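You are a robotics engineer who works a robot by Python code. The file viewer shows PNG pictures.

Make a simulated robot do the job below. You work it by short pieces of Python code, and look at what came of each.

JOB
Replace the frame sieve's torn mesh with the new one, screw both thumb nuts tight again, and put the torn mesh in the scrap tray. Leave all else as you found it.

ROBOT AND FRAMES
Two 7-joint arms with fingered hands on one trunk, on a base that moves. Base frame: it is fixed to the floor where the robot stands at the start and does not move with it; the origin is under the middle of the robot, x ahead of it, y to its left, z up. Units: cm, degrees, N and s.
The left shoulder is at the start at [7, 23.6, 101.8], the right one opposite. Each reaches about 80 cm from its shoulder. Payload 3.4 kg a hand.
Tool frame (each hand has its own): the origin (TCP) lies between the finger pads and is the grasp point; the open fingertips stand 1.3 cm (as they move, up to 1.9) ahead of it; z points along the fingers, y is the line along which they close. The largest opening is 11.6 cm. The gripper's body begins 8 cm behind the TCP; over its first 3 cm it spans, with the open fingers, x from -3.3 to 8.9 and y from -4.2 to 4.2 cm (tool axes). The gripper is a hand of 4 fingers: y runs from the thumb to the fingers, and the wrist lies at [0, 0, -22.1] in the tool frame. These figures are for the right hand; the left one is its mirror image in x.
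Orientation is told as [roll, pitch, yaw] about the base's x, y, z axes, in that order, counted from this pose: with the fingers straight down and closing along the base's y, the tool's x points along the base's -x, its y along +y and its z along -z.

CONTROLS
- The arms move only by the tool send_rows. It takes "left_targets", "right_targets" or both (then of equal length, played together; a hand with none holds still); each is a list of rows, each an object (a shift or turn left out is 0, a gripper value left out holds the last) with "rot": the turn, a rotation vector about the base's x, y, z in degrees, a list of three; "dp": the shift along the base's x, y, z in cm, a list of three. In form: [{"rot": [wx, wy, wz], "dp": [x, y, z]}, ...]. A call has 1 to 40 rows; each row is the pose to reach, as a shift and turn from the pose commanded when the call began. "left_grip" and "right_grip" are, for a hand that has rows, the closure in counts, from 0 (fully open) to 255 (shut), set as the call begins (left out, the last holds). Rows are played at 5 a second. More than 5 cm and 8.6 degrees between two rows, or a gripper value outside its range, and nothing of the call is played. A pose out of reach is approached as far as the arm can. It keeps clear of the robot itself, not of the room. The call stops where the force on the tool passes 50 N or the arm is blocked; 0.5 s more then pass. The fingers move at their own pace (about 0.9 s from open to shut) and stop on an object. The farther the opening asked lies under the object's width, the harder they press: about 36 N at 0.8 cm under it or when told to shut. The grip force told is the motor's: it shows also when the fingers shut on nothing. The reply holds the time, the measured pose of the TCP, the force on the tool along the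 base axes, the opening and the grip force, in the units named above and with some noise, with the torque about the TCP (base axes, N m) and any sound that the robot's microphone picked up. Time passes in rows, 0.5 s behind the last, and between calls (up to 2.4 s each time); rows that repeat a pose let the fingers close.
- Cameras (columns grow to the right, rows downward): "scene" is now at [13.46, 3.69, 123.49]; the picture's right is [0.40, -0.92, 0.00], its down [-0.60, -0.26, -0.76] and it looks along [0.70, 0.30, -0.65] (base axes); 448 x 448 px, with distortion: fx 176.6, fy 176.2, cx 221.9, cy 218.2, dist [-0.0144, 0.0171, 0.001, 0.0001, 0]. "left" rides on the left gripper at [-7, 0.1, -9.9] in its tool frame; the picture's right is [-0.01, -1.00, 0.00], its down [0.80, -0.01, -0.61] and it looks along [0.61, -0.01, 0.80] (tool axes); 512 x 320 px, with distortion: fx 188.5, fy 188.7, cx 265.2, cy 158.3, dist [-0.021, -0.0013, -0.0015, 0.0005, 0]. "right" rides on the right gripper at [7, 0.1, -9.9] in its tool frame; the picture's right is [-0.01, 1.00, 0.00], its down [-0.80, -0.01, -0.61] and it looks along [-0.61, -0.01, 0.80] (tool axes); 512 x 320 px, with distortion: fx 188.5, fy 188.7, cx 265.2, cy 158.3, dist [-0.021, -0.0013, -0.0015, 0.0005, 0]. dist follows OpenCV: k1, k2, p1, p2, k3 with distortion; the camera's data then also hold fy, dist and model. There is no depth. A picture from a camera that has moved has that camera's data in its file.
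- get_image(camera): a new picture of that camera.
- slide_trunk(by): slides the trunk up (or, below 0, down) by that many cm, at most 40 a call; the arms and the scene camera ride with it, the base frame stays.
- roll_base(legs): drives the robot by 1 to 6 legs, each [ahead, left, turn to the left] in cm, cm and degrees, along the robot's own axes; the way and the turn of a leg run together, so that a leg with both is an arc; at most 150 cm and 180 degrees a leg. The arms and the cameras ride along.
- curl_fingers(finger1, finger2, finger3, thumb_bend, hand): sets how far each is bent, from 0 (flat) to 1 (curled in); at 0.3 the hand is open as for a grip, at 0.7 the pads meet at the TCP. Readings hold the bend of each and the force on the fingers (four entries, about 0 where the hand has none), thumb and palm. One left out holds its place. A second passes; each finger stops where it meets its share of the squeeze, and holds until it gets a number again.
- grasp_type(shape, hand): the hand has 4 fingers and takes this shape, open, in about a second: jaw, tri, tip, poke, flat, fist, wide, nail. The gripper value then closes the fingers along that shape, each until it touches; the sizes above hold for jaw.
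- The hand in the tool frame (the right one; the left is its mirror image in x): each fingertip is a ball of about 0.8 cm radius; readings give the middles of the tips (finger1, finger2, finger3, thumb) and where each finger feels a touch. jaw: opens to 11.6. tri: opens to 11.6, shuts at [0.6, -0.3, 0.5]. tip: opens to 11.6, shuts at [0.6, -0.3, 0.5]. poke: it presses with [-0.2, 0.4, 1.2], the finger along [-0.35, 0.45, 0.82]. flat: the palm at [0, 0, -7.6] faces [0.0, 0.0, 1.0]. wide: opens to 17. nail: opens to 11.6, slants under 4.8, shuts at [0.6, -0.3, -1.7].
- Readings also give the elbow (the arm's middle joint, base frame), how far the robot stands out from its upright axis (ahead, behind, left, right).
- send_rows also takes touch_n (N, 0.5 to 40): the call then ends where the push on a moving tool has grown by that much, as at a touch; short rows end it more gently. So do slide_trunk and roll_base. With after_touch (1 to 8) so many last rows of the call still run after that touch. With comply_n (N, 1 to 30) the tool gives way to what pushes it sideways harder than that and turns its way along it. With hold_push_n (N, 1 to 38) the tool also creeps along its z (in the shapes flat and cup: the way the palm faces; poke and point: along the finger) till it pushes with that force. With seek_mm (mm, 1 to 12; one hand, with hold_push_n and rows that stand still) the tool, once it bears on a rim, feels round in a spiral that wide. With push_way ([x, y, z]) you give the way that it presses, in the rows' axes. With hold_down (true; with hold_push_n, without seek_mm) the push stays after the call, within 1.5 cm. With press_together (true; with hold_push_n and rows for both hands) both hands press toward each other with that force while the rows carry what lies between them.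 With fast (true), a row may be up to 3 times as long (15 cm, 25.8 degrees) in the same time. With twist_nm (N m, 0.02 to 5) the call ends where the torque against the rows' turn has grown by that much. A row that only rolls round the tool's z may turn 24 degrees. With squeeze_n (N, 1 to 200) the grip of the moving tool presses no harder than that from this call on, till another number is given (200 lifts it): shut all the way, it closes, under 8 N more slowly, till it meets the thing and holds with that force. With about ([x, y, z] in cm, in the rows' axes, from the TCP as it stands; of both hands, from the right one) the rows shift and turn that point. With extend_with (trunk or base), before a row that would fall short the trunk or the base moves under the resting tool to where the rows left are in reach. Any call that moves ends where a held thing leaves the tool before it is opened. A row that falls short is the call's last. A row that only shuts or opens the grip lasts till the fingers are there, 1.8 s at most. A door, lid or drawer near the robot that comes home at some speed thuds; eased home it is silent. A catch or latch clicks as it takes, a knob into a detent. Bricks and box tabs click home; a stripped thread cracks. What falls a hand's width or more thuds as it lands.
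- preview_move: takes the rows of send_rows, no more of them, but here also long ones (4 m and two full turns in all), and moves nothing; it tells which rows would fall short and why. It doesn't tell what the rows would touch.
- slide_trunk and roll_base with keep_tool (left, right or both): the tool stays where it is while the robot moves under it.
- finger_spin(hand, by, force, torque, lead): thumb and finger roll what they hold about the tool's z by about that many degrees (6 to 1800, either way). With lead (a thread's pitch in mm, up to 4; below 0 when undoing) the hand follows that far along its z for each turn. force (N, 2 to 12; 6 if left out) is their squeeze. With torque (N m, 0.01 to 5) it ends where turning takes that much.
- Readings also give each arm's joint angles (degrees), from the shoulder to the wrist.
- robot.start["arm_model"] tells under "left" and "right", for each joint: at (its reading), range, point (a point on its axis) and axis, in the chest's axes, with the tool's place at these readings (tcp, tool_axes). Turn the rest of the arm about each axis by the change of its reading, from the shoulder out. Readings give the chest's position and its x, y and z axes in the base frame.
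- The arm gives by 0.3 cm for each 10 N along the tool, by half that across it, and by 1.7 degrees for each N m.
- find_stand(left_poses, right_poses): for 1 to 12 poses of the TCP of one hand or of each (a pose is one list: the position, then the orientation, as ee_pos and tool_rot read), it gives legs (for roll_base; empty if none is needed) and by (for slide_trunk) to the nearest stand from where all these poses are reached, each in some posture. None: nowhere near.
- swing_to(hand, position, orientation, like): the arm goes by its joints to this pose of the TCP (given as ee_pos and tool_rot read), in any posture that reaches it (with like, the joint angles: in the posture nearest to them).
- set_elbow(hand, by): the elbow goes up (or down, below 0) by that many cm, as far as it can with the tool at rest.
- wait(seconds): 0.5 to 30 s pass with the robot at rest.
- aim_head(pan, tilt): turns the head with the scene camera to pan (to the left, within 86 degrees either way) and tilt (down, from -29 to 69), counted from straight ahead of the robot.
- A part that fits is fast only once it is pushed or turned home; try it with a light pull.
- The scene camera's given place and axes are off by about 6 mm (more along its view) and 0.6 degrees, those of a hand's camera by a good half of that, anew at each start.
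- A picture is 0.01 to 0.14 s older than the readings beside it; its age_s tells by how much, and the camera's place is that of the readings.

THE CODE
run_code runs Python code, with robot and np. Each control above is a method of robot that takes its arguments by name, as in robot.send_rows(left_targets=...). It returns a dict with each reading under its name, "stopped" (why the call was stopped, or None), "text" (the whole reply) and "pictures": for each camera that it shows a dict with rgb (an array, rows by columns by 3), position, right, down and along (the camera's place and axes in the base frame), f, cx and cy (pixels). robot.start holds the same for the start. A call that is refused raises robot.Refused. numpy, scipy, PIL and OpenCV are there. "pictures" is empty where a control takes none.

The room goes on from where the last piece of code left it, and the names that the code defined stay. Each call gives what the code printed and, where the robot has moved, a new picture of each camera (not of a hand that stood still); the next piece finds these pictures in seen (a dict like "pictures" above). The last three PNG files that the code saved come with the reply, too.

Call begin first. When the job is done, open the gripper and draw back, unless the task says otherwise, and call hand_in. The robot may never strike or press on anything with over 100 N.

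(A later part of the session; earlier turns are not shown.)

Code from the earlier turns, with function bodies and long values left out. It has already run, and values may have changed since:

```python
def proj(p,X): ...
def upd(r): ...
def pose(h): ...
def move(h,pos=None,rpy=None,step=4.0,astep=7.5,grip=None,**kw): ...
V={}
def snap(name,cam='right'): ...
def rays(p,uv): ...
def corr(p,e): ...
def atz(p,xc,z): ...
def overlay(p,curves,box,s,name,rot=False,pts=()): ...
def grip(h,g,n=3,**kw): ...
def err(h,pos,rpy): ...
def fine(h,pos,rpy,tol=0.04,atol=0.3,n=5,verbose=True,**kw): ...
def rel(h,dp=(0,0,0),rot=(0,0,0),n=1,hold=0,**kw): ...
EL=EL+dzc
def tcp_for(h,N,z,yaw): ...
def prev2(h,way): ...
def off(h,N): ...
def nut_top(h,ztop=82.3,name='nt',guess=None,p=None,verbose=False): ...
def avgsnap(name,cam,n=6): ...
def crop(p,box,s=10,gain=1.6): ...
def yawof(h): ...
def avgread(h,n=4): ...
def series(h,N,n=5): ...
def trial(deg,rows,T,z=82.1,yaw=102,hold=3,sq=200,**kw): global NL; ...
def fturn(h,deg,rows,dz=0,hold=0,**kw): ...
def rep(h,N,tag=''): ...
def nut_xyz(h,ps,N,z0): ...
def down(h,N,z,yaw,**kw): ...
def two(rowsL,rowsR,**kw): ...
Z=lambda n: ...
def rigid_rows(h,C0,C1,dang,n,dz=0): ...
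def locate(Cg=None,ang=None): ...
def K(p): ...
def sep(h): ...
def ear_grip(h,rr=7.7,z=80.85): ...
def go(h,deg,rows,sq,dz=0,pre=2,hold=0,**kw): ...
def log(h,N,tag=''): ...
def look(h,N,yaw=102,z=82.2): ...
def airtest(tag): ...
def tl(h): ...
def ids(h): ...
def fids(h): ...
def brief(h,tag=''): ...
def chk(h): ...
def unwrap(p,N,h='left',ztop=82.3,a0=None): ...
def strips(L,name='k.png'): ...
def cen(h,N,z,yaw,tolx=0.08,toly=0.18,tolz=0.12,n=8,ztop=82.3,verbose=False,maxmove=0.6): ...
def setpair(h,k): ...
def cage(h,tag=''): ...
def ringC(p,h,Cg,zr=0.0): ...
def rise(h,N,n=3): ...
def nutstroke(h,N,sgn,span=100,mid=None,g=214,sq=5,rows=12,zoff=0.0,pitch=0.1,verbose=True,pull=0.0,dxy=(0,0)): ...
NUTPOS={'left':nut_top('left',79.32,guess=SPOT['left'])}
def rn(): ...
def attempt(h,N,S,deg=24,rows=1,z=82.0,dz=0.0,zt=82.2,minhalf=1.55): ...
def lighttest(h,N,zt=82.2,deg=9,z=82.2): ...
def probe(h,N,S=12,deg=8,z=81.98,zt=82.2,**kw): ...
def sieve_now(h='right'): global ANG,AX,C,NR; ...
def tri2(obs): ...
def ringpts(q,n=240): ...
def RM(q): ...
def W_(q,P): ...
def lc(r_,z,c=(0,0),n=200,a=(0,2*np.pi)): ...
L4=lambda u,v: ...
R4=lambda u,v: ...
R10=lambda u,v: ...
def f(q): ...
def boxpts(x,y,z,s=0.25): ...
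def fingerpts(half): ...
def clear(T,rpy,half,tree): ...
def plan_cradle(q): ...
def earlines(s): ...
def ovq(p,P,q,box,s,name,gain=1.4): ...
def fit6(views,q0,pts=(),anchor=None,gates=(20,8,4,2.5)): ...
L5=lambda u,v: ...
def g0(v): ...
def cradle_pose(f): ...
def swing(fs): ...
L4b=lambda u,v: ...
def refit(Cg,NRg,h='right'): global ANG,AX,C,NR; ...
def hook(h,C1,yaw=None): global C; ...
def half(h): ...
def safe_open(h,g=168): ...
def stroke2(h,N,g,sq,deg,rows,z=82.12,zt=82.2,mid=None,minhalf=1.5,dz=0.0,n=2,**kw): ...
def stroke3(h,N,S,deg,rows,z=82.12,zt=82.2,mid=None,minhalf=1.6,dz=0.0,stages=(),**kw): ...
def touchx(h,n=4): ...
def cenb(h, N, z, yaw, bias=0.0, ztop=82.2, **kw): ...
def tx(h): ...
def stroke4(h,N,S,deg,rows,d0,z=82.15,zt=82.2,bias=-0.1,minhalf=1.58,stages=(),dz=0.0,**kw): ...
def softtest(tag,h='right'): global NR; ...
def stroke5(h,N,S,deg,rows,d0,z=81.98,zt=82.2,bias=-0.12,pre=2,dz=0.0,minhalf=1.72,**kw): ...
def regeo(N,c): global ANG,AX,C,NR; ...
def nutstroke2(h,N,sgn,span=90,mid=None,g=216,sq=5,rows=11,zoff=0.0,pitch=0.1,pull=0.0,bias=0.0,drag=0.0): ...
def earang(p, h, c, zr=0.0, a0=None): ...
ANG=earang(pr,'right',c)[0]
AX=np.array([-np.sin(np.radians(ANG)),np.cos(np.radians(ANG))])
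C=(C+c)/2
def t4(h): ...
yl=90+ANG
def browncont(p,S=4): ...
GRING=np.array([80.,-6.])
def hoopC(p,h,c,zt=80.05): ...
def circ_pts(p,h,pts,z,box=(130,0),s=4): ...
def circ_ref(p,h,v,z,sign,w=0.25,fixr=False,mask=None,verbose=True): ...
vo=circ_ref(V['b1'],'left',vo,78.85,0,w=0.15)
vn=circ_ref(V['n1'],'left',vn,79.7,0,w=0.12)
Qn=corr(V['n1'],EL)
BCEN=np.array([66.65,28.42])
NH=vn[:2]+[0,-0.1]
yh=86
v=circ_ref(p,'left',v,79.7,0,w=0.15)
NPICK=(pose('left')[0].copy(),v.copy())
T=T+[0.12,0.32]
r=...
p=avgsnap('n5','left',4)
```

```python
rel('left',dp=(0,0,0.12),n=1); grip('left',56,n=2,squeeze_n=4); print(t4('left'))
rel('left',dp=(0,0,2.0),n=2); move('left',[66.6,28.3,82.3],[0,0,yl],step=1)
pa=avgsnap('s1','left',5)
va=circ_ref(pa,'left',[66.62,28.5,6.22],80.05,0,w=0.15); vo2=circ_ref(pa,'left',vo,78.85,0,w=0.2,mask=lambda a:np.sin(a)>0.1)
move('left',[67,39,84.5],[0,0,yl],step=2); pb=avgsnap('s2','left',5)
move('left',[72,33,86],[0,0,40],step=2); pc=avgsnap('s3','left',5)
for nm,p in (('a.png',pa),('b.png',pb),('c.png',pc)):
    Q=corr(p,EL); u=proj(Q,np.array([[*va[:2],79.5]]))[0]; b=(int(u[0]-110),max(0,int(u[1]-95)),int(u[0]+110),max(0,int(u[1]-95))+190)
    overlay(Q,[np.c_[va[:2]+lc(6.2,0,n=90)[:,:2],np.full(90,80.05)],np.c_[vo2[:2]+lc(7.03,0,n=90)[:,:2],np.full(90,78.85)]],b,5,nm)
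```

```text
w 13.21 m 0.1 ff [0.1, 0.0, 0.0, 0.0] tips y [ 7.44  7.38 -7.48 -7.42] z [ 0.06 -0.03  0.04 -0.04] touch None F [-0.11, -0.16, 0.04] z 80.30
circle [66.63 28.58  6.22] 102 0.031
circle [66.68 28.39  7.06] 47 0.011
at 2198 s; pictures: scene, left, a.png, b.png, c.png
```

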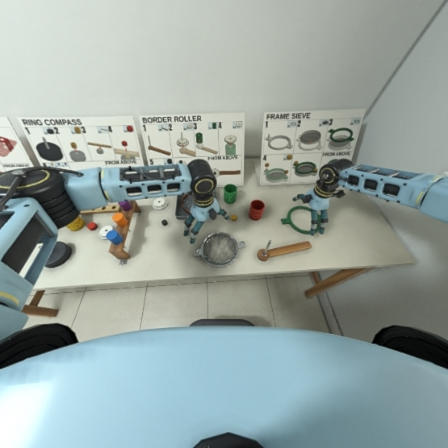

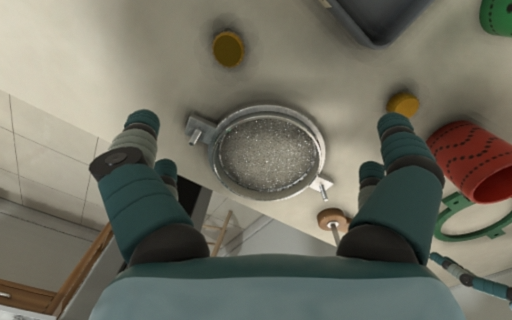

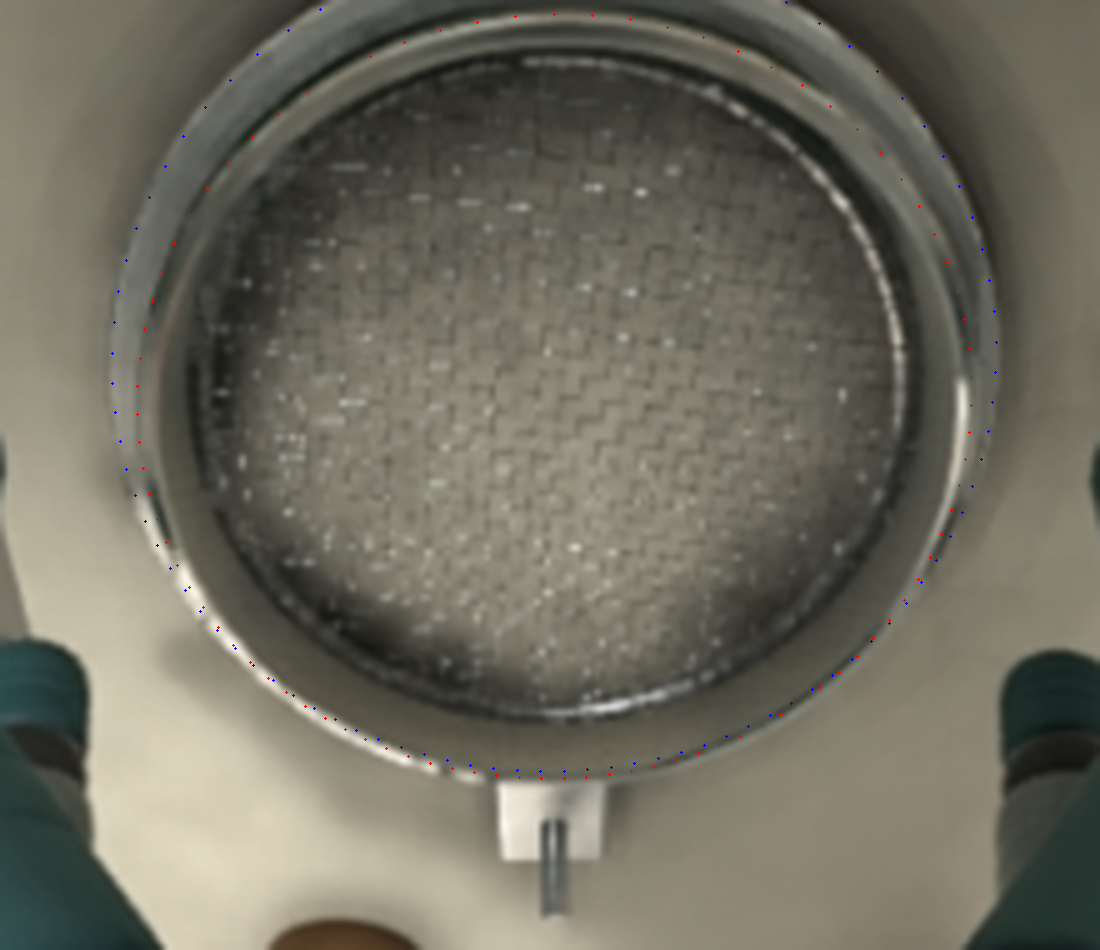

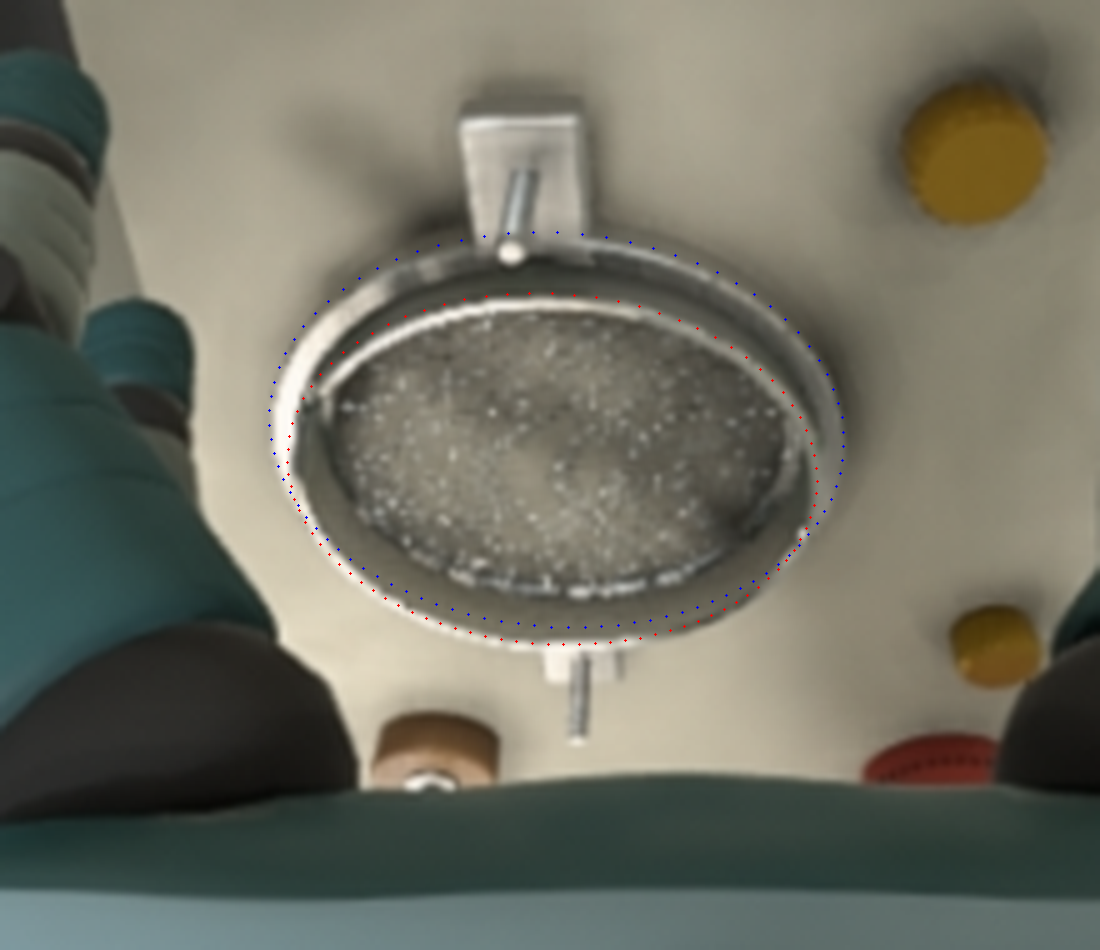

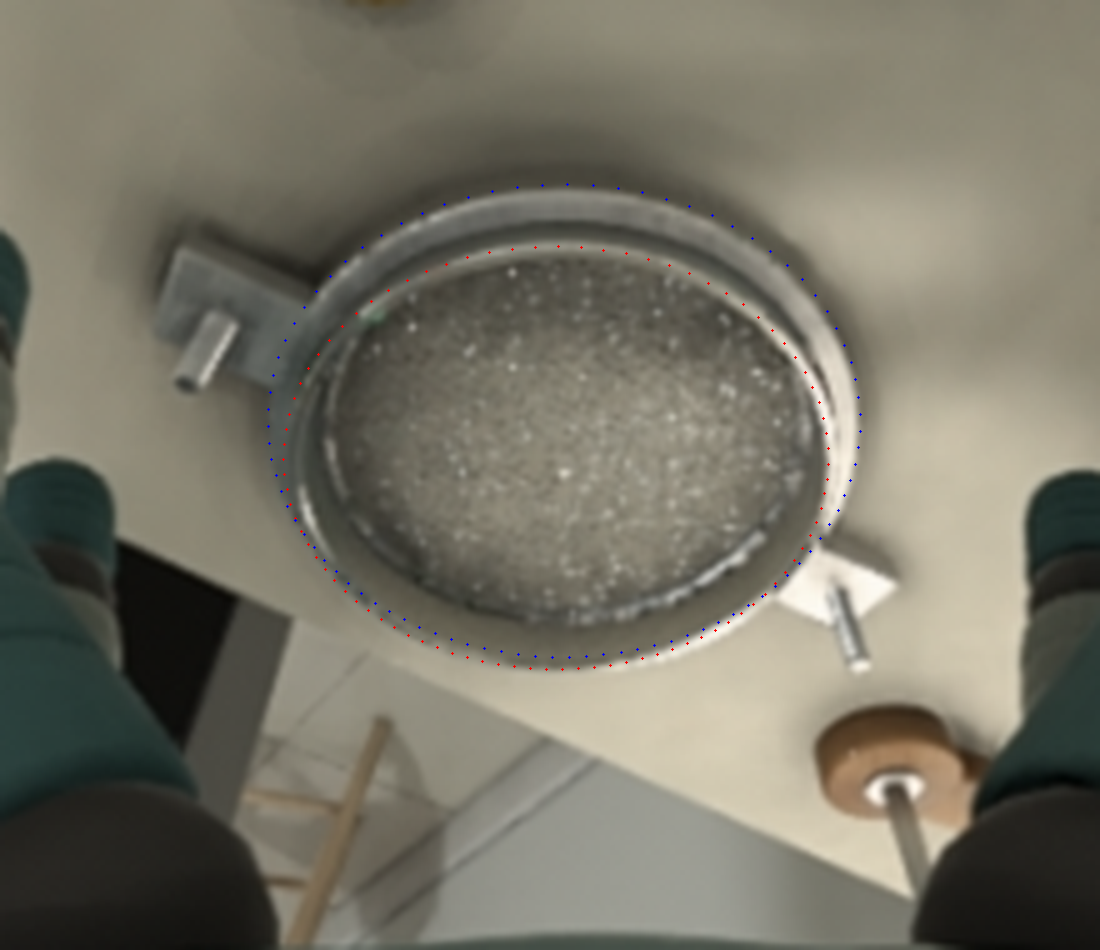

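```python
move('left',[66,44,93],[0,0,100],step=3)
SV=(C.copy(),AX.copy(),ANG)
pr=avgsnap('g1','right',4); G=ringC(pr,'right',GRING,zr=-2.05); G=ringC(pr,'right',G,zr=-2.05); GA=earang(pr,'right',G,zr=-2.05)[0]; print(G,GA,pose('right')[0],yawof('right'))
GX=np.array([-np.sin(np.radians(GA)),np.cos(np.radians(GA))])
move('right',[80,-5,94],[0,0,95],step=3)
upd(robot.grasp_type(shape='jaw',hand='right')); grip('right',172,n=2,squeeze_n=5); setpair('right',1); y=92
N=NUTPOS['right']; move('right',tcp_for('right',N,94,y),[0,0,y],step=3); move('right',tcp_for('right',N,82,y),[0,0,y],step=2)
N=nut_top('right',79.4,guess=N); print(N); down('right',N,79.9,y); N=cenb('right',N,79.6,y,-0.1,79.4,tolx=0.08,n=6); print(N,pose('right')[0])
grip('right',216,n=2,squeeze_n=5); brief('right'); print(tx('right'))
r=rel('right',dp=(0,0,1.0),n=2,hold=2); brief('right'); print(tx('right'),r['right_mean force'])
crop(avgsnap('k','right',2),(185,40,345,200),s=5,gain=1.4).save('a.png')
```

```text
numpy/_core/fromnumeric.py:3860: RuntimeWarning: Mean of empty slice.
  return _methods._mean(a, axis=axis, dtype=dtype,
numpy/_core/_methods.py:144: RuntimeWarning: invalid value encountered in scalar divide
  ret = ret.dtype.type(ret / rcount)
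[80.06 -6.31] nan [80.02 -5.95 81.23] 99.6
[80.34 22.7 ]
[80.44 22.76] [80.43 24.61 79.54]
 w 1.88 motor 5.3 ff [4.9, 4.9, 0.1, 0.0] half 1.80 tz [0.44 0.45] other 0.93 Ft [ 0.3 -0.2  0.1] Tz 0.04 z 79.55 yaw 91.8 
[[0.02, -0.57, 0.11], [-0.02, 0.55, -0.05]]
 w 1.83 motor 3.6 ff [3.9, 3.8, 0.0, 0.0] half 1.81 tz [0.44 0.47] other 1.07 Ft [-0.5 -0.2  0.1] Tz 0.0 z 80.55 yaw 91.8 
[[-0.03, -0.52, 0.04], [0.03, 0.6, 0.0]] [-0.13, -0.03, -0.53]
at 2216 s; pictures: scene, right, left, a.png
```

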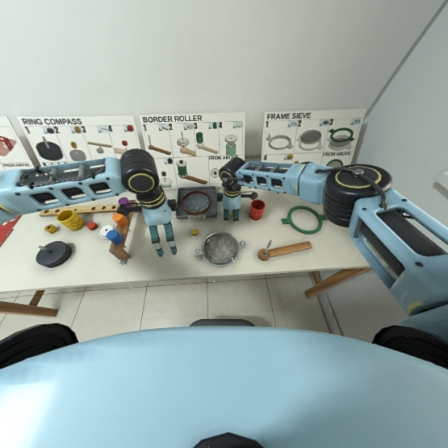

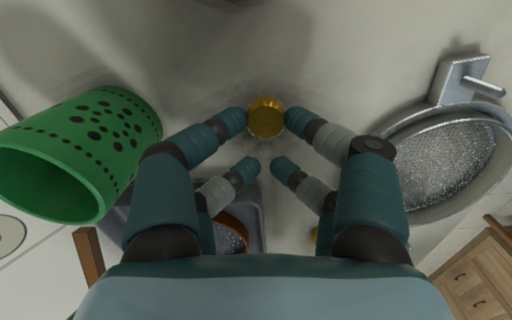

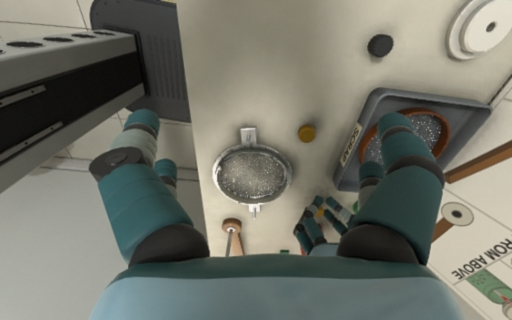

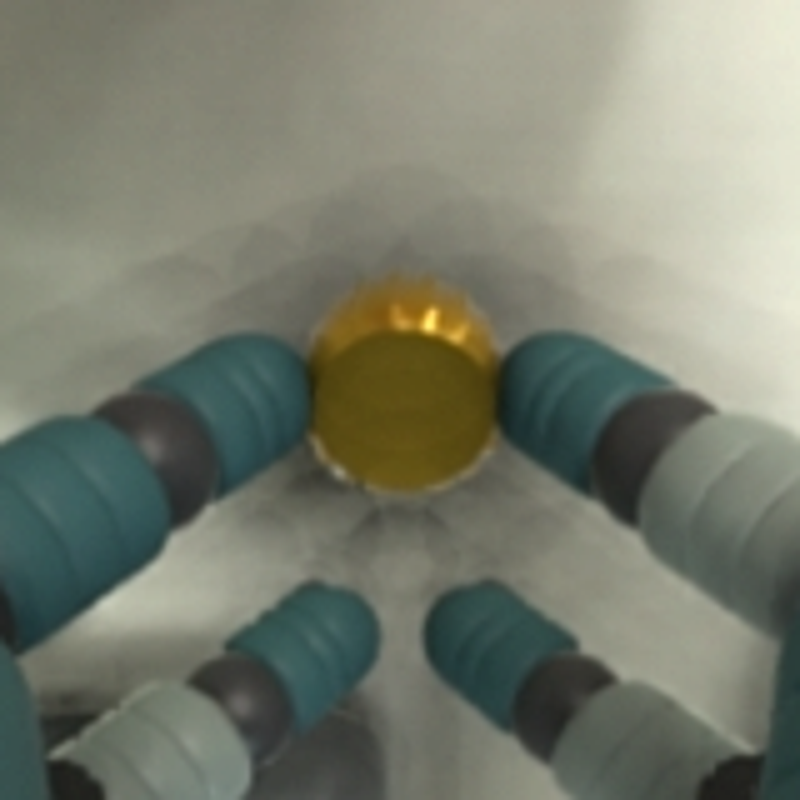

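```python
SPR=np.array([80.5,-21.5])
print(prev2('right',[([76,22,89.5],[0,0,y]),([76,2,89.5],[0,0,y]),(tcp_for('right',SPR,83,y),[0,0,y]),(tcp_for('right',SPR,79.5,y),[0,0,y])]))
move('right',[76.5,24,89.5],[0,0,y],step=2.5); move('right',[76.5,2,89.5],[0,0,y],step=3); chk('right')
move('right',tcp_for('right',SPR,83,y),[0,0,y],step=3); chk('right'); pg=snap('g2','right')
r=move('right',tcp_for('right',SPR,79.85,y),[0,0,y],step=0.8,touch_n=3)
for k in range(5):
    r=rel('right',dp=(0,0,-0.15),n=1,hold=2); print(r['right_ee_pos'],r['right_mean force'],tx('right'))
    if r['right_mean force'][2]>0.3: break
grip('right',175,n=2); r=rel('right',dp=(0,0,2.5),n=3); n_=nut_top('right',79.4,guess=SPR); print(n_); NUTPOS['right']=n_
move('right',[80.3,-11,88],[0,0,99],step=3)
upd(robot.grasp_type(shape='wide',hand='right')); grip('right',30,n=2,squeeze_n=5); setpair('right',0)
pr=avgsnap('g1','right',4); G=ringC(pr,'right',G,zr=-2.05); print(G,earang(pr,'right',G,zr=-2.05)); crop(pr,(100,0,430,260),s=3,gain=1.2).save('a.png')
```

```text
every row is in reach
right fingertips at the last pose, as now bent (base frame): [[78.6, -21.6, 79.0], [79.2, -17.7, 79.2], [81.4, -17.6, 79.3], [82.3, -21.4, 79.1]]
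[80.62, -19.65, 79.74] [-0.04, -0.22, -0.41] [[0.02, -0.56, 0.06], [0.09, 0.57, 0.08]]
[80.7, -19.65, 79.56] [0.07, -0.22, -0.39] [[-0.01, -0.59, 0.06], [0.01, 0.56, 0.06]]
[80.71, -19.64, 79.51] [-0.41, -0.26, 1.23] [[0.02, -0.59, 0.06], [0.02, 0.59, -0.04]]
[ 80.69 -21.5 ]
[80.18 -6.2 ] (np.float64(6.849505762468854), array([ 0.15, -0.16]))
at 2233 s; pictures: scene, right, a.png
```

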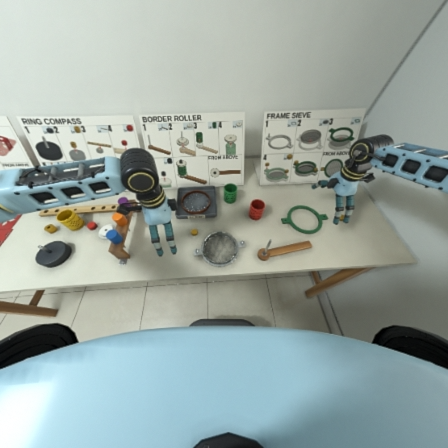

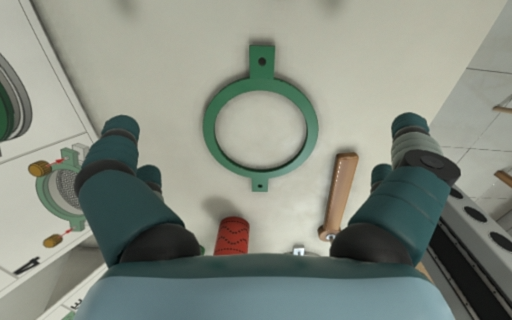

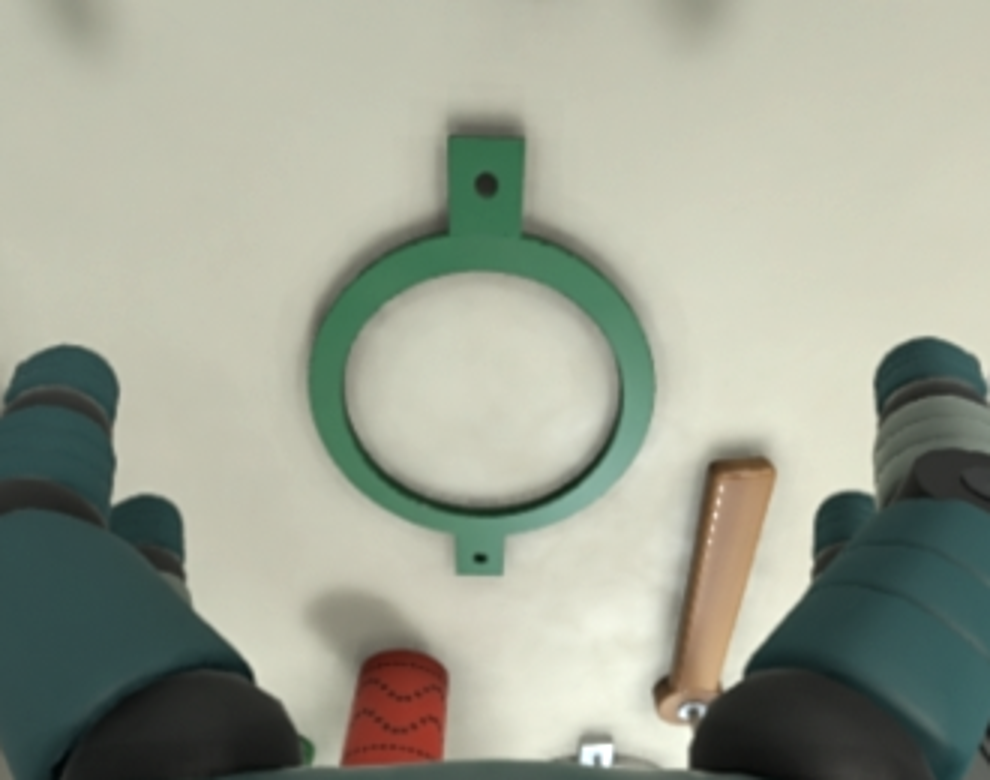

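```python
GA=6.85; GX=np.array([-np.sin(np.radians(GA)),np.cos(np.radians(GA))]); y=90+GA
grip('right',44,n=1,squeeze_n=4)
move('right',[G[0],G[1],81],[0,0,y],step=2); G=ringC(avgsnap('g1','right',3),'right',G,zr=-2.05); print(G)
r=move('right',[G[0],G[1],79.0],[0,0,y],step=0.6,touch_n=3); fine('right',[G[0],G[1],78.8],[0,0,y],tol=0.08,atol=0.4,n=3,verbose=False); print(t4('right'))
grip('right',72,n=3,squeeze_n=4.5); print(t4('right'))
r=rel('right',dp=(0,0,0.8),n=2,hold=2); print(t4('right'))
crop(avgsnap('g1','right',2),(100,0,430,260),s=3,gain=1.2).save('a.png')
```

```text
[80.19 -6.3 ]
w 13.95 m 0.1 ff [0.1, 0.0, 0.1, 0.0] tips y [ 7.83  7.84 -7.94 -7.8 ] z [-0.27 -0.23 -0.27 -0.3 ] touch None F [0.0, 0.8, 0.0] z 78.75
w 13.15 m 4.3 ff [3.7, 3.6, 4.2, 2.1] tips y [ 7.18  7.22 -7.41 -7.26] z [ 0.1   0.03  0.08 -0.07] touch [[-0.3, -0.5, -0.1], [0.1, -0.6, 0.1], [0.0, 0.7, 0.1], [-0.2, 0.5, 0.1]] F [-0.49, -0.05, 1.12] z 78.95
w 11.91 m 4.4 ff [1.8, 1.4, 2.0, 0.5] tips y [ 6.66  6.73 -6.62 -6.86] z [0.36 0.41 0.31 0.3 ] touch [[-0.1, -0.3, 0.7], [0.1, -0.2, 0.6], [-0.1, -0.1, 0.7], [-0.2, 0.1, 0.8]] F [-0.04, 0.13, 0.59] z 79.84
at 2240 s; pictures: scene, right, a.png
```

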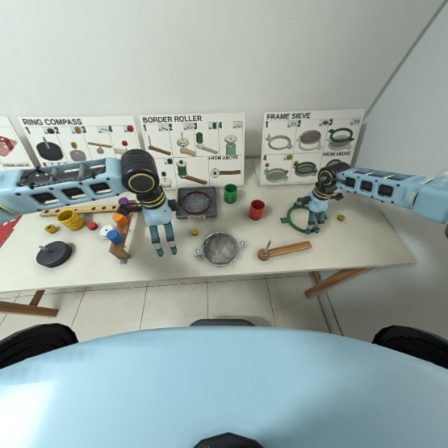

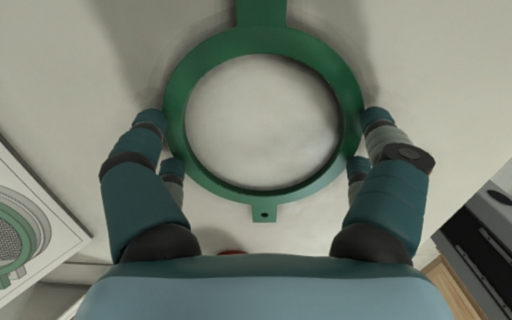

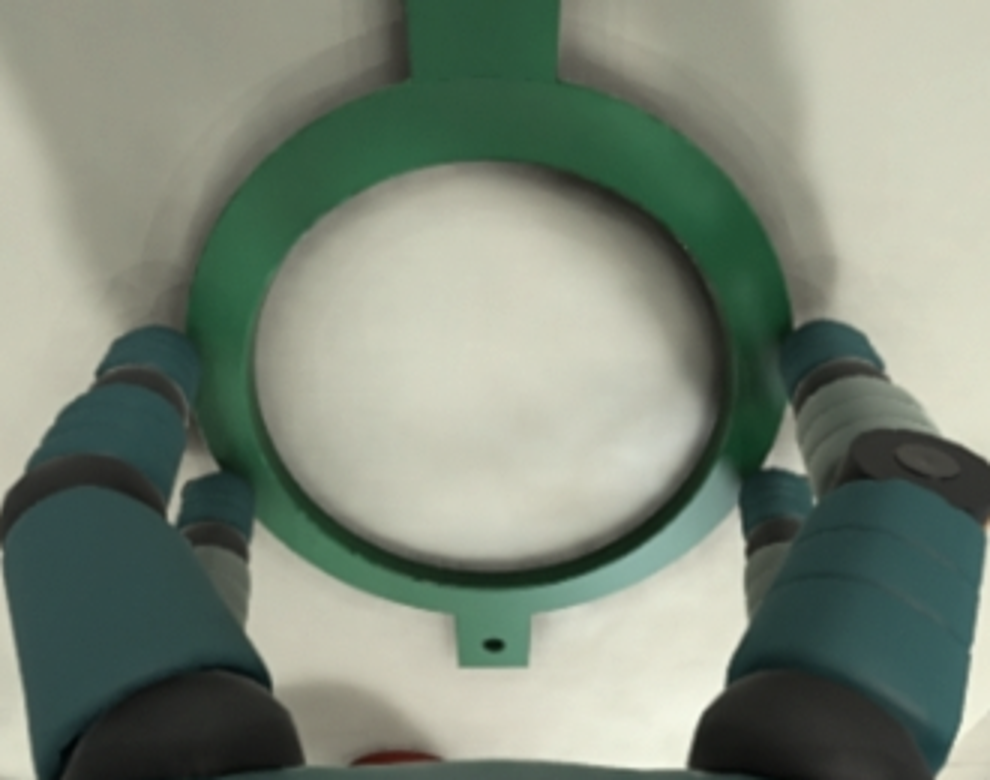

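```python
grip('right',48,n=2,squeeze_n=4); G=ringC(avgsnap('g1','right',3),'right',G,zr=-2.05); print(G)
move('right',[G[0],G[1],78.8],[0,0,y],step=0.5,touch_n=3)
for k in range(5):
    r=rel('right',dp=(0,0,-0.12),n=1,hold=2); print(t4('right'))
    if r['right_mean force'][2]>1.5: break
grip('right',68,n=3,squeeze_n=3.5); print(t4('right'))
r=rel('right',dp=(0,0,0.8),n=2,hold=2); print(t4('right'))
```

```text
[80.55 -6.07]
w 13.44 m 0.7 ff [0.9, 1.1, 1.0, 1.1] tips y [ 7.47  7.59 -7.51 -7.58] z [-0.12  0.   -0.07 -0.14] touch [[-0.1, -0.3, 0.5], [0.1, -0.3, 0.4], [0.3, 0.2, 0.6], [0.0, 0.3, 0.6]] F [-0.21, -0.13, 3.2] z 78.63
w 13.32 m 3.8 ff [2.6, 2.5, 2.5, 2.2] tips y [ 7.47  7.42 -7.42 -7.38] z [-0.03 -0.01  0.04  0.02] touch [[-0.1, -0.6, 0.2], [0.1, -0.5, 0.1], [0.1, 0.5, 0.2], [-0.1, 0.5, 0.2]] F [-0.29, -0.15, 4.05] z 78.68
w 13.19 m 3.2 ff [1.5, 1.4, 1.8, 1.5] tips y [ 7.36  7.36 -7.32 -7.28] z [0.09 0.07 0.07 0.01] touch [[-0.0, -0.7, 0.4], [0.1, -0.7, 0.4], [0.0, 0.7, -0.0], [-0.2, 0.7, -0.0]] F [0.3, 0.11, -0.15] z 79.28
at 2245 s; pictures: scene, right
```

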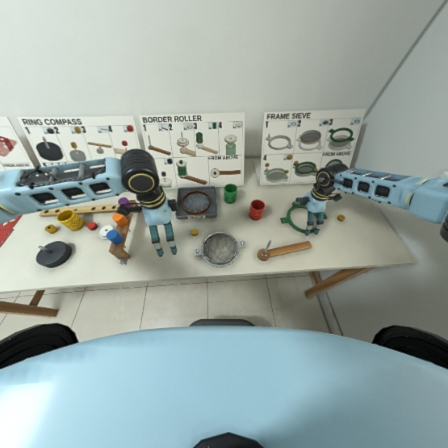

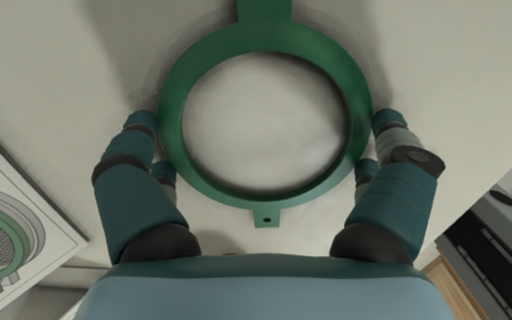

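```python
rel('right',dp=(0,0,-0.5),n=2); grip('right',40,n=2,squeeze_n=4); rel('right',dp=(0,0,3),n=2); move('right',[81,-13,88],[0,0,y],step=3)
upd(robot.grasp_type(shape='nail',hand='right')); grip('right',172,n=2,squeeze_n=5); setpair('right',2); print(tl('right'))
pr=avgsnap('g1','right',4); G=ringC(pr,'right',G,zr=-2.05); G=ringC(pr,'right',G,zr=-2.05); GA=earang(pr,'right',G,zr=-2.05,a0=GA)[0]; print(G,GA)
GX=np.array([-np.sin(np.radians(GA)),np.cos(np.radians(GA))]); y=90+GA; E=G-8.7*GX
move('right',tcp_for('right',E,80,y),[0,0,y],step=2); pr=avgsnap('g1','right',4); G2=ringC(pr,'right',G,zr=-2.05); print(G2,earang(pr,'right',G2,zr=-2.05,a0=GA))
crop(pr,(165,40,365,240),s=4,gain=1.3).save('a.png')
```

```text
w 3.76 m 0.0 bend [0.61, 0.61, 0.61, 0.48] tips [[1.9, 2.7, -1.6], [-2.0, 2.6, -1.7], [-1.9, -2.4, -1.7], [1.8, -2.6, -1.6]] t 2252.4
[80.43 -6.07] 7.010576165107988
[80.47 -5.77] (np.float64(nan), array([], dtype=float64))
at 2254 s; pictures: scene, right, a.png
```

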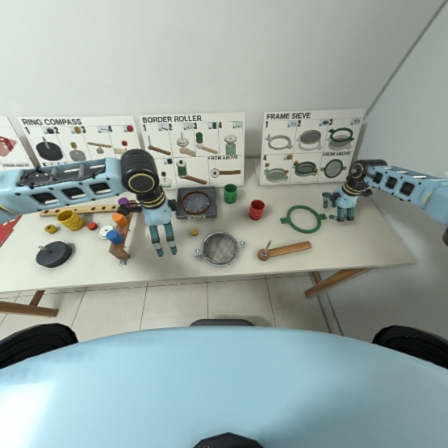

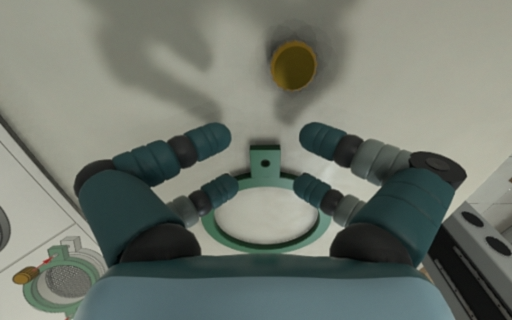

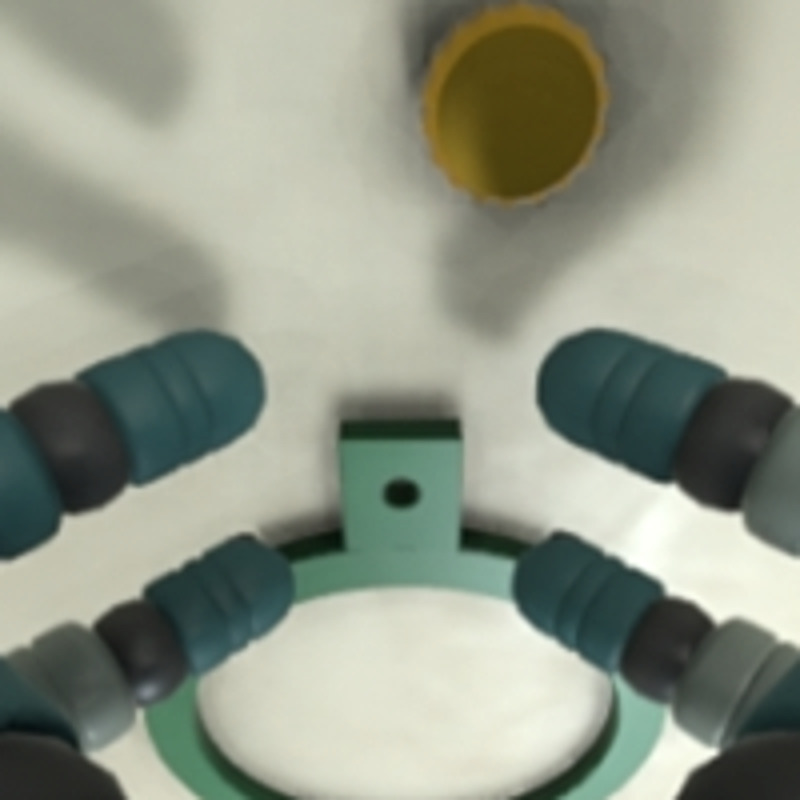

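```python
E=G-8.55*GX
r=move('right',tcp_for('right',E,77.7,y),[0,0,y],step=0.7,touch_n=3); print(t4('right'))
for k in range(8):
    r=rel('right',dp=(0,0,-0.15),n=1,hold=2); print(round(pose('right')[0][2],2),r['right_mean force'],r['right_finger forces'])
    if r['right_mean force'][2]>2.0: break
print(t4('right')); ZNAIL=pose('right')[0][2]
grip('right',218,n=3,squeeze_n=5); print(t4('right'))
r=rel('right',dp=(0,0,0.9),n=2,hold=2); print(t4('right'))
crop(avgsnap('g1','right',2),(165,40,365,240),s=4,gain=1.3).save('a.png')
```

```text
w 3.74 m 0.1 ff [0.0, 0.0, 0.1, 0.1] tips y [ 2.56  2.6  -2.42 -2.64] z [-1.69 -1.66 -1.74 -1.56] touch None F [-0.2, -0.7, -0.6] z 77.58
77.63 [0.27, -0.02, -0.01] [0.0, 0.1, 0.0, 0.1, 0.0, 0.1]
77.44 [-0.02, -0.35, 0.0] [0.0, 0.0, 0.0, 0.0, 0.0, 0.0]
77.37 [0.18, -0.3, 0.41] [0.0, 0.0, 0.1, 0.0, 0.1, 0.1]
77.33 [0.08, -0.42, 1.74] [0.0, 0.5, 0.4, 0.0, 1.7, 0.0]
77.15 [-0.25, -1.14, 6.63] [1.0, 2.2, 1.5, 0.0, 2.6, 0.0]
w 3.62 m 0.1 ff [1.0, 2.2, 1.5, 2.6] tips y [ 2.46  2.5  -2.42 -2.62] z [-1.75 -1.68 -1.74 -1.68] touch [[-0.2, -0.1, 1.1], [0.1, -0.1, 1.0], [0.1, -0.0, 1.0], [0.3, 0.2, 1.0]] F [-0.25, -1.14, 6.63] z 77.15
w 2.09 m 5.4 ff [0.1, 4.0, 4.6, 0.2] tips y [ 1.65  1.76 -1.77 -1.62] z [-1.86 -1.98 -1.9  -1.96] touch [None, [-0.1, -0.4, 0.5], [0.1, 0.5, 0.4], None] F [0.14, 0.03, 4.62] z 77.01
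STOP stopped in row 2 (right hand): the held thing left the tool; the commanded pose is now the measured one
w 1.88 m 5.2 ff [0.0, 4.4, 4.3, 0.0] tips y [ 1.43  1.81 -1.86 -1.62] z [-1.98 -1.74 -1.83 -1.96] touch [None, [0.1, -0.6, 0.1], [-0.0, 0.7, 0.3], None] F [0.6, -0.7, 1.3] z 77.07
at 2261 s; pictures: scene, right, a.png
```

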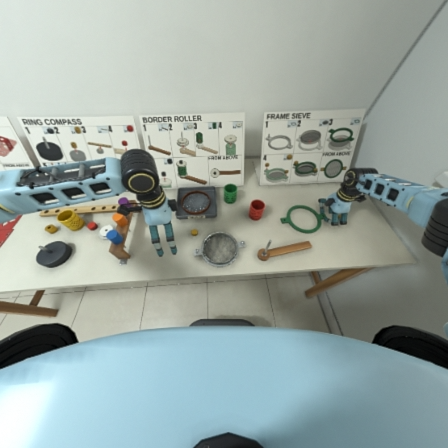

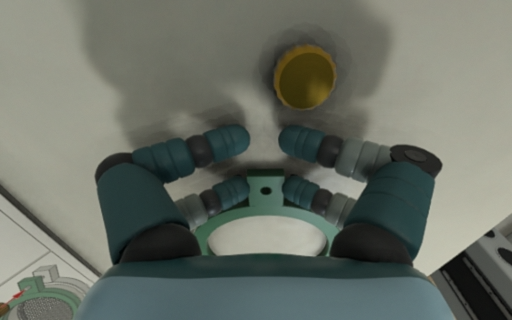

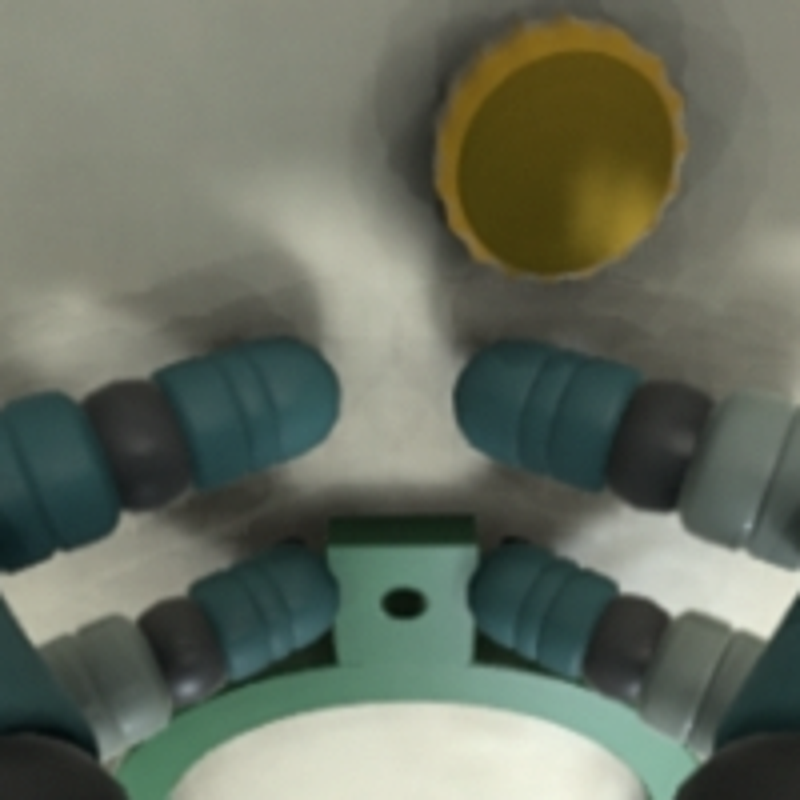

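```python
for k in range(3):
    r=rel('right',dp=(0,0,0.6),n=2,hold=1); print(t4('right'))
    if min(r['right_finger forces'][1:3])<1: break
crop(avgsnap('g1','right',2),(165,40,365,240),s=4,gain=1.3).save('a.png')
```

```text
w 1.7 m 0.0 ff [0.1, 1.2, 0.7, 0.0] tips y [ 1.66  1.54 -1.58 -1.65] z [-1.83 -1.71 -1.72 -1.77] touch [None, [-0.1, -0.3, 0.6], [0.0, 0.3, 0.5], None] F [-0.3, 0.8, 1.7] z 77.64
at 2262 s; pictures: scene, right, a.png
```

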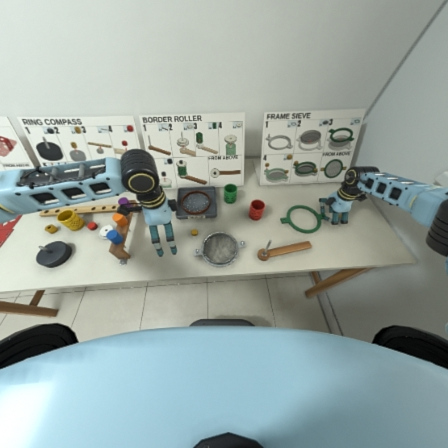

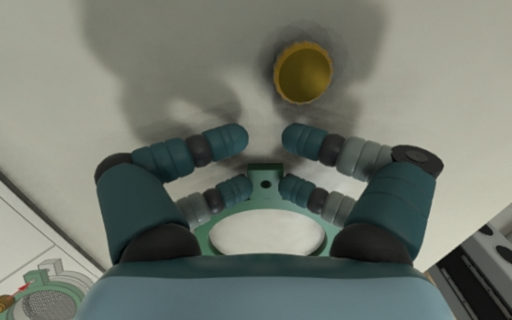

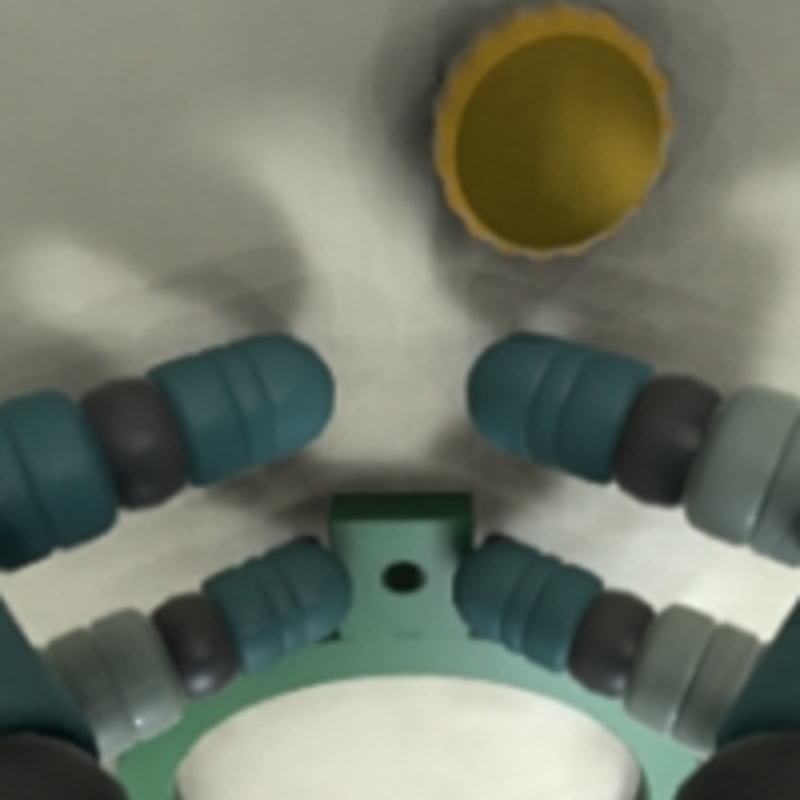

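```python
grip('right',255,n=4,squeeze_n=5); print(t4('right'))
for k in range(2):
    r=rel('right',dp=(0,0,0.6),n=2,hold=2); print(t4('right'))
    if min(r['right_finger forces'][1:3])<1: break
crop(avgsnap('g1','right',2),(165,40,365,240),s=4,gain=1.3).save('a.png')
```

```text
w 0.31 m 4.6 ff [0.0, 6.7, 6.2, 0.0] tips y [ 0.56  1.52 -1.39 -0.61] z [-1.75 -1.64 -1.8  -1.81] touch [None, [0.1, -0.2, 0.7], [-0.0, 0.3, 0.9], None] F [-0.01, 0.12, 2.78] z 77.69
w 0.27 m 5.0 ff [0.0, 5.4, 5.3, 0.0] tips y [ 0.56  1.52 -1.49 -0.61] z [-1.75 -1.64 -1.7  -1.81] touch [None, [0.0, -0.2, 0.8], [0.0, 0.3, 0.8], None] F [-0.42, 0.34, -0.39] z 78.35
w 0.22 m 5.2 ff [0.0, 5.1, 5.1, 0.1] tips y [ 0.56  1.52 -1.49 -0.61] z [-1.75 -1.64 -1.7  -1.81] touch [None, [0.0, -0.3, 0.7], [-0.0, 0.4, 0.7], None] F [0.19, -0.12, -0.67] z 78.97
at 2267 s; pictures: scene, right, a.png
```

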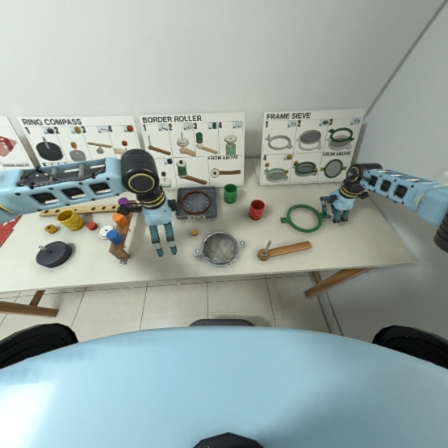

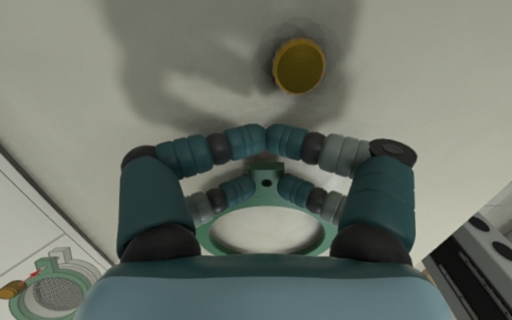

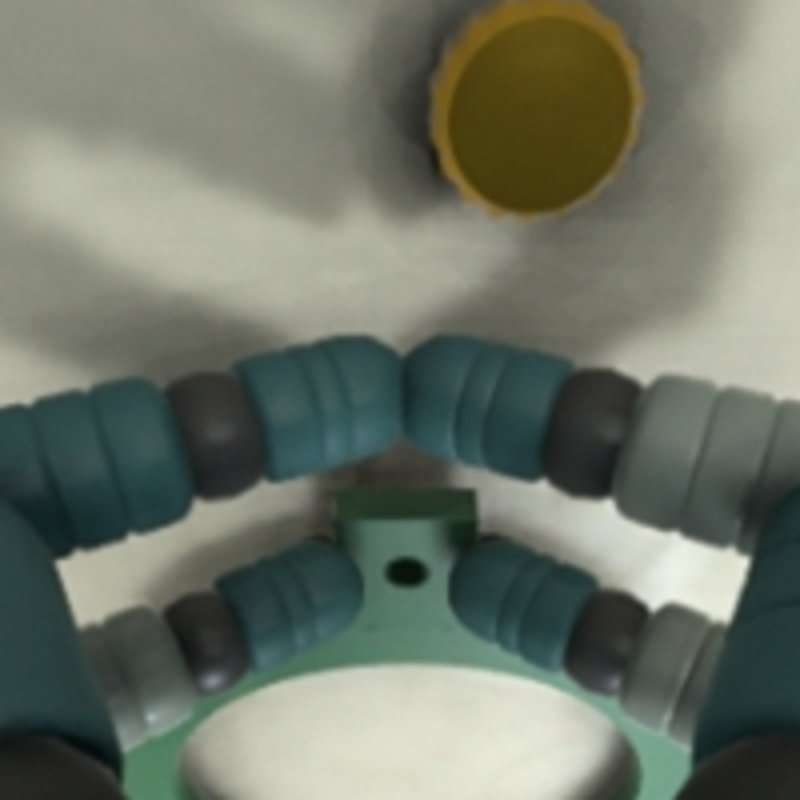

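```python
n_=nut_top('right',79.4,guess=NUTPOS['right']); print(n_); Nn=n_ if n_ is not None else NUTPOS['right']
r=rel('right',dp=(0,0,1.1),n=3); print(t4('right'))
y=94.5; gx=np.array([np.cos(np.radians(y)),np.sin(np.radians(y))]); E=Nn-1.2*gx
r=move('right',tcp_for('right',E,80.05,y),[0,0,y],step=0.8,astep=1); print(t4('right'))
crop(snap('g1','right'),(165,40,365,240),s=4,gain=1.3).save('a.png')
if min(r['right_finger forces'][1:3])>1:
    for k in range(5):
        r=rel('right',dp=(0,0,-0.3),n=1,hold=2); print(t4('right'))
        if r['right_mean force'][2]>0.3: break
    grip('right',172,n=2,squeeze_n=5); print(t4('right')); rel('right',dp=(0,0,2.5),n=2)
    move('right',[80.5,-18,87],[0,0,y],step=2)
pr=avgsnap('g1','right',4); crop(pr,(150,20,380,260),s=4,gain=1.3).save('b.png')
```

```text
[ 80.78 -21.55]
w 0.22 m 5.0 ff [0.0, 5.0, 4.9, 0.0] tips y [ 0.56  1.52 -1.49 -0.61] z [-1.75 -1.64 -1.7  -1.81] touch [None, [0.1, -0.3, 0.7], [0.0, 0.4, 0.8], None] F [0.4, 0.1, -0.9] z 79.86
w 0.22 m 5.3 ff [0.0, 5.0, 4.9, 0.1] tips y [ 0.56  1.52 -1.49 -0.61] z [-1.75 -1.64 -1.7  -1.81] touch [None, [-0.0, -0.2, 0.8], [-0.1, 0.4, 0.8], None] F [-0.1, 0.6, -0.9] z 80.13
w 0.22 m 5.4 ff [0.0, 5.0, 5.0, 0.0] tips y [ 0.56  1.52 -1.49 -0.61] z [-1.75 -1.64 -1.7  -1.81] touch [None, [0.0, -0.2, 0.7], [0.0, 0.4, 0.7], None] F [0.21, -0.3, -0.74] z 79.77
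w 0.22 m 5.1 ff [0.1, 5.1, 5.0, 0.0] tips y [ 0.56  1.52 -1.49 -0.61] z [-1.75 -1.64 -1.7  -1.81] touch [None, [0.0, -0.2, 0.7], [0.0, 0.4, 0.8], None] F [0.09, -0.04, -0.58] z 79.46
w 0.27 m 5.1 ff [0.1, 6.3, 5.7, 0.0] tips y [ 0.56  1.52 -1.49 -0.61] z [-1.75 -1.64 -1.7  -1.81] touch [None, [0.1, -0.3, 0.7], [-0.0, 0.3, 0.9], None] F [-0.04, -0.02, 2.78] z 79.16
w 3.74 m 0.0 ff [0.0, 0.0, 0.0, 0.1] tips y [ 2.61  2.68 -2.58 -2.56] z [-1.73 -1.65 -1.64 -1.61] touch None F [0.21, -0.13, 0.8] z 79.28
at 2276 s; pictures: scene, right, a.png, b.png
```

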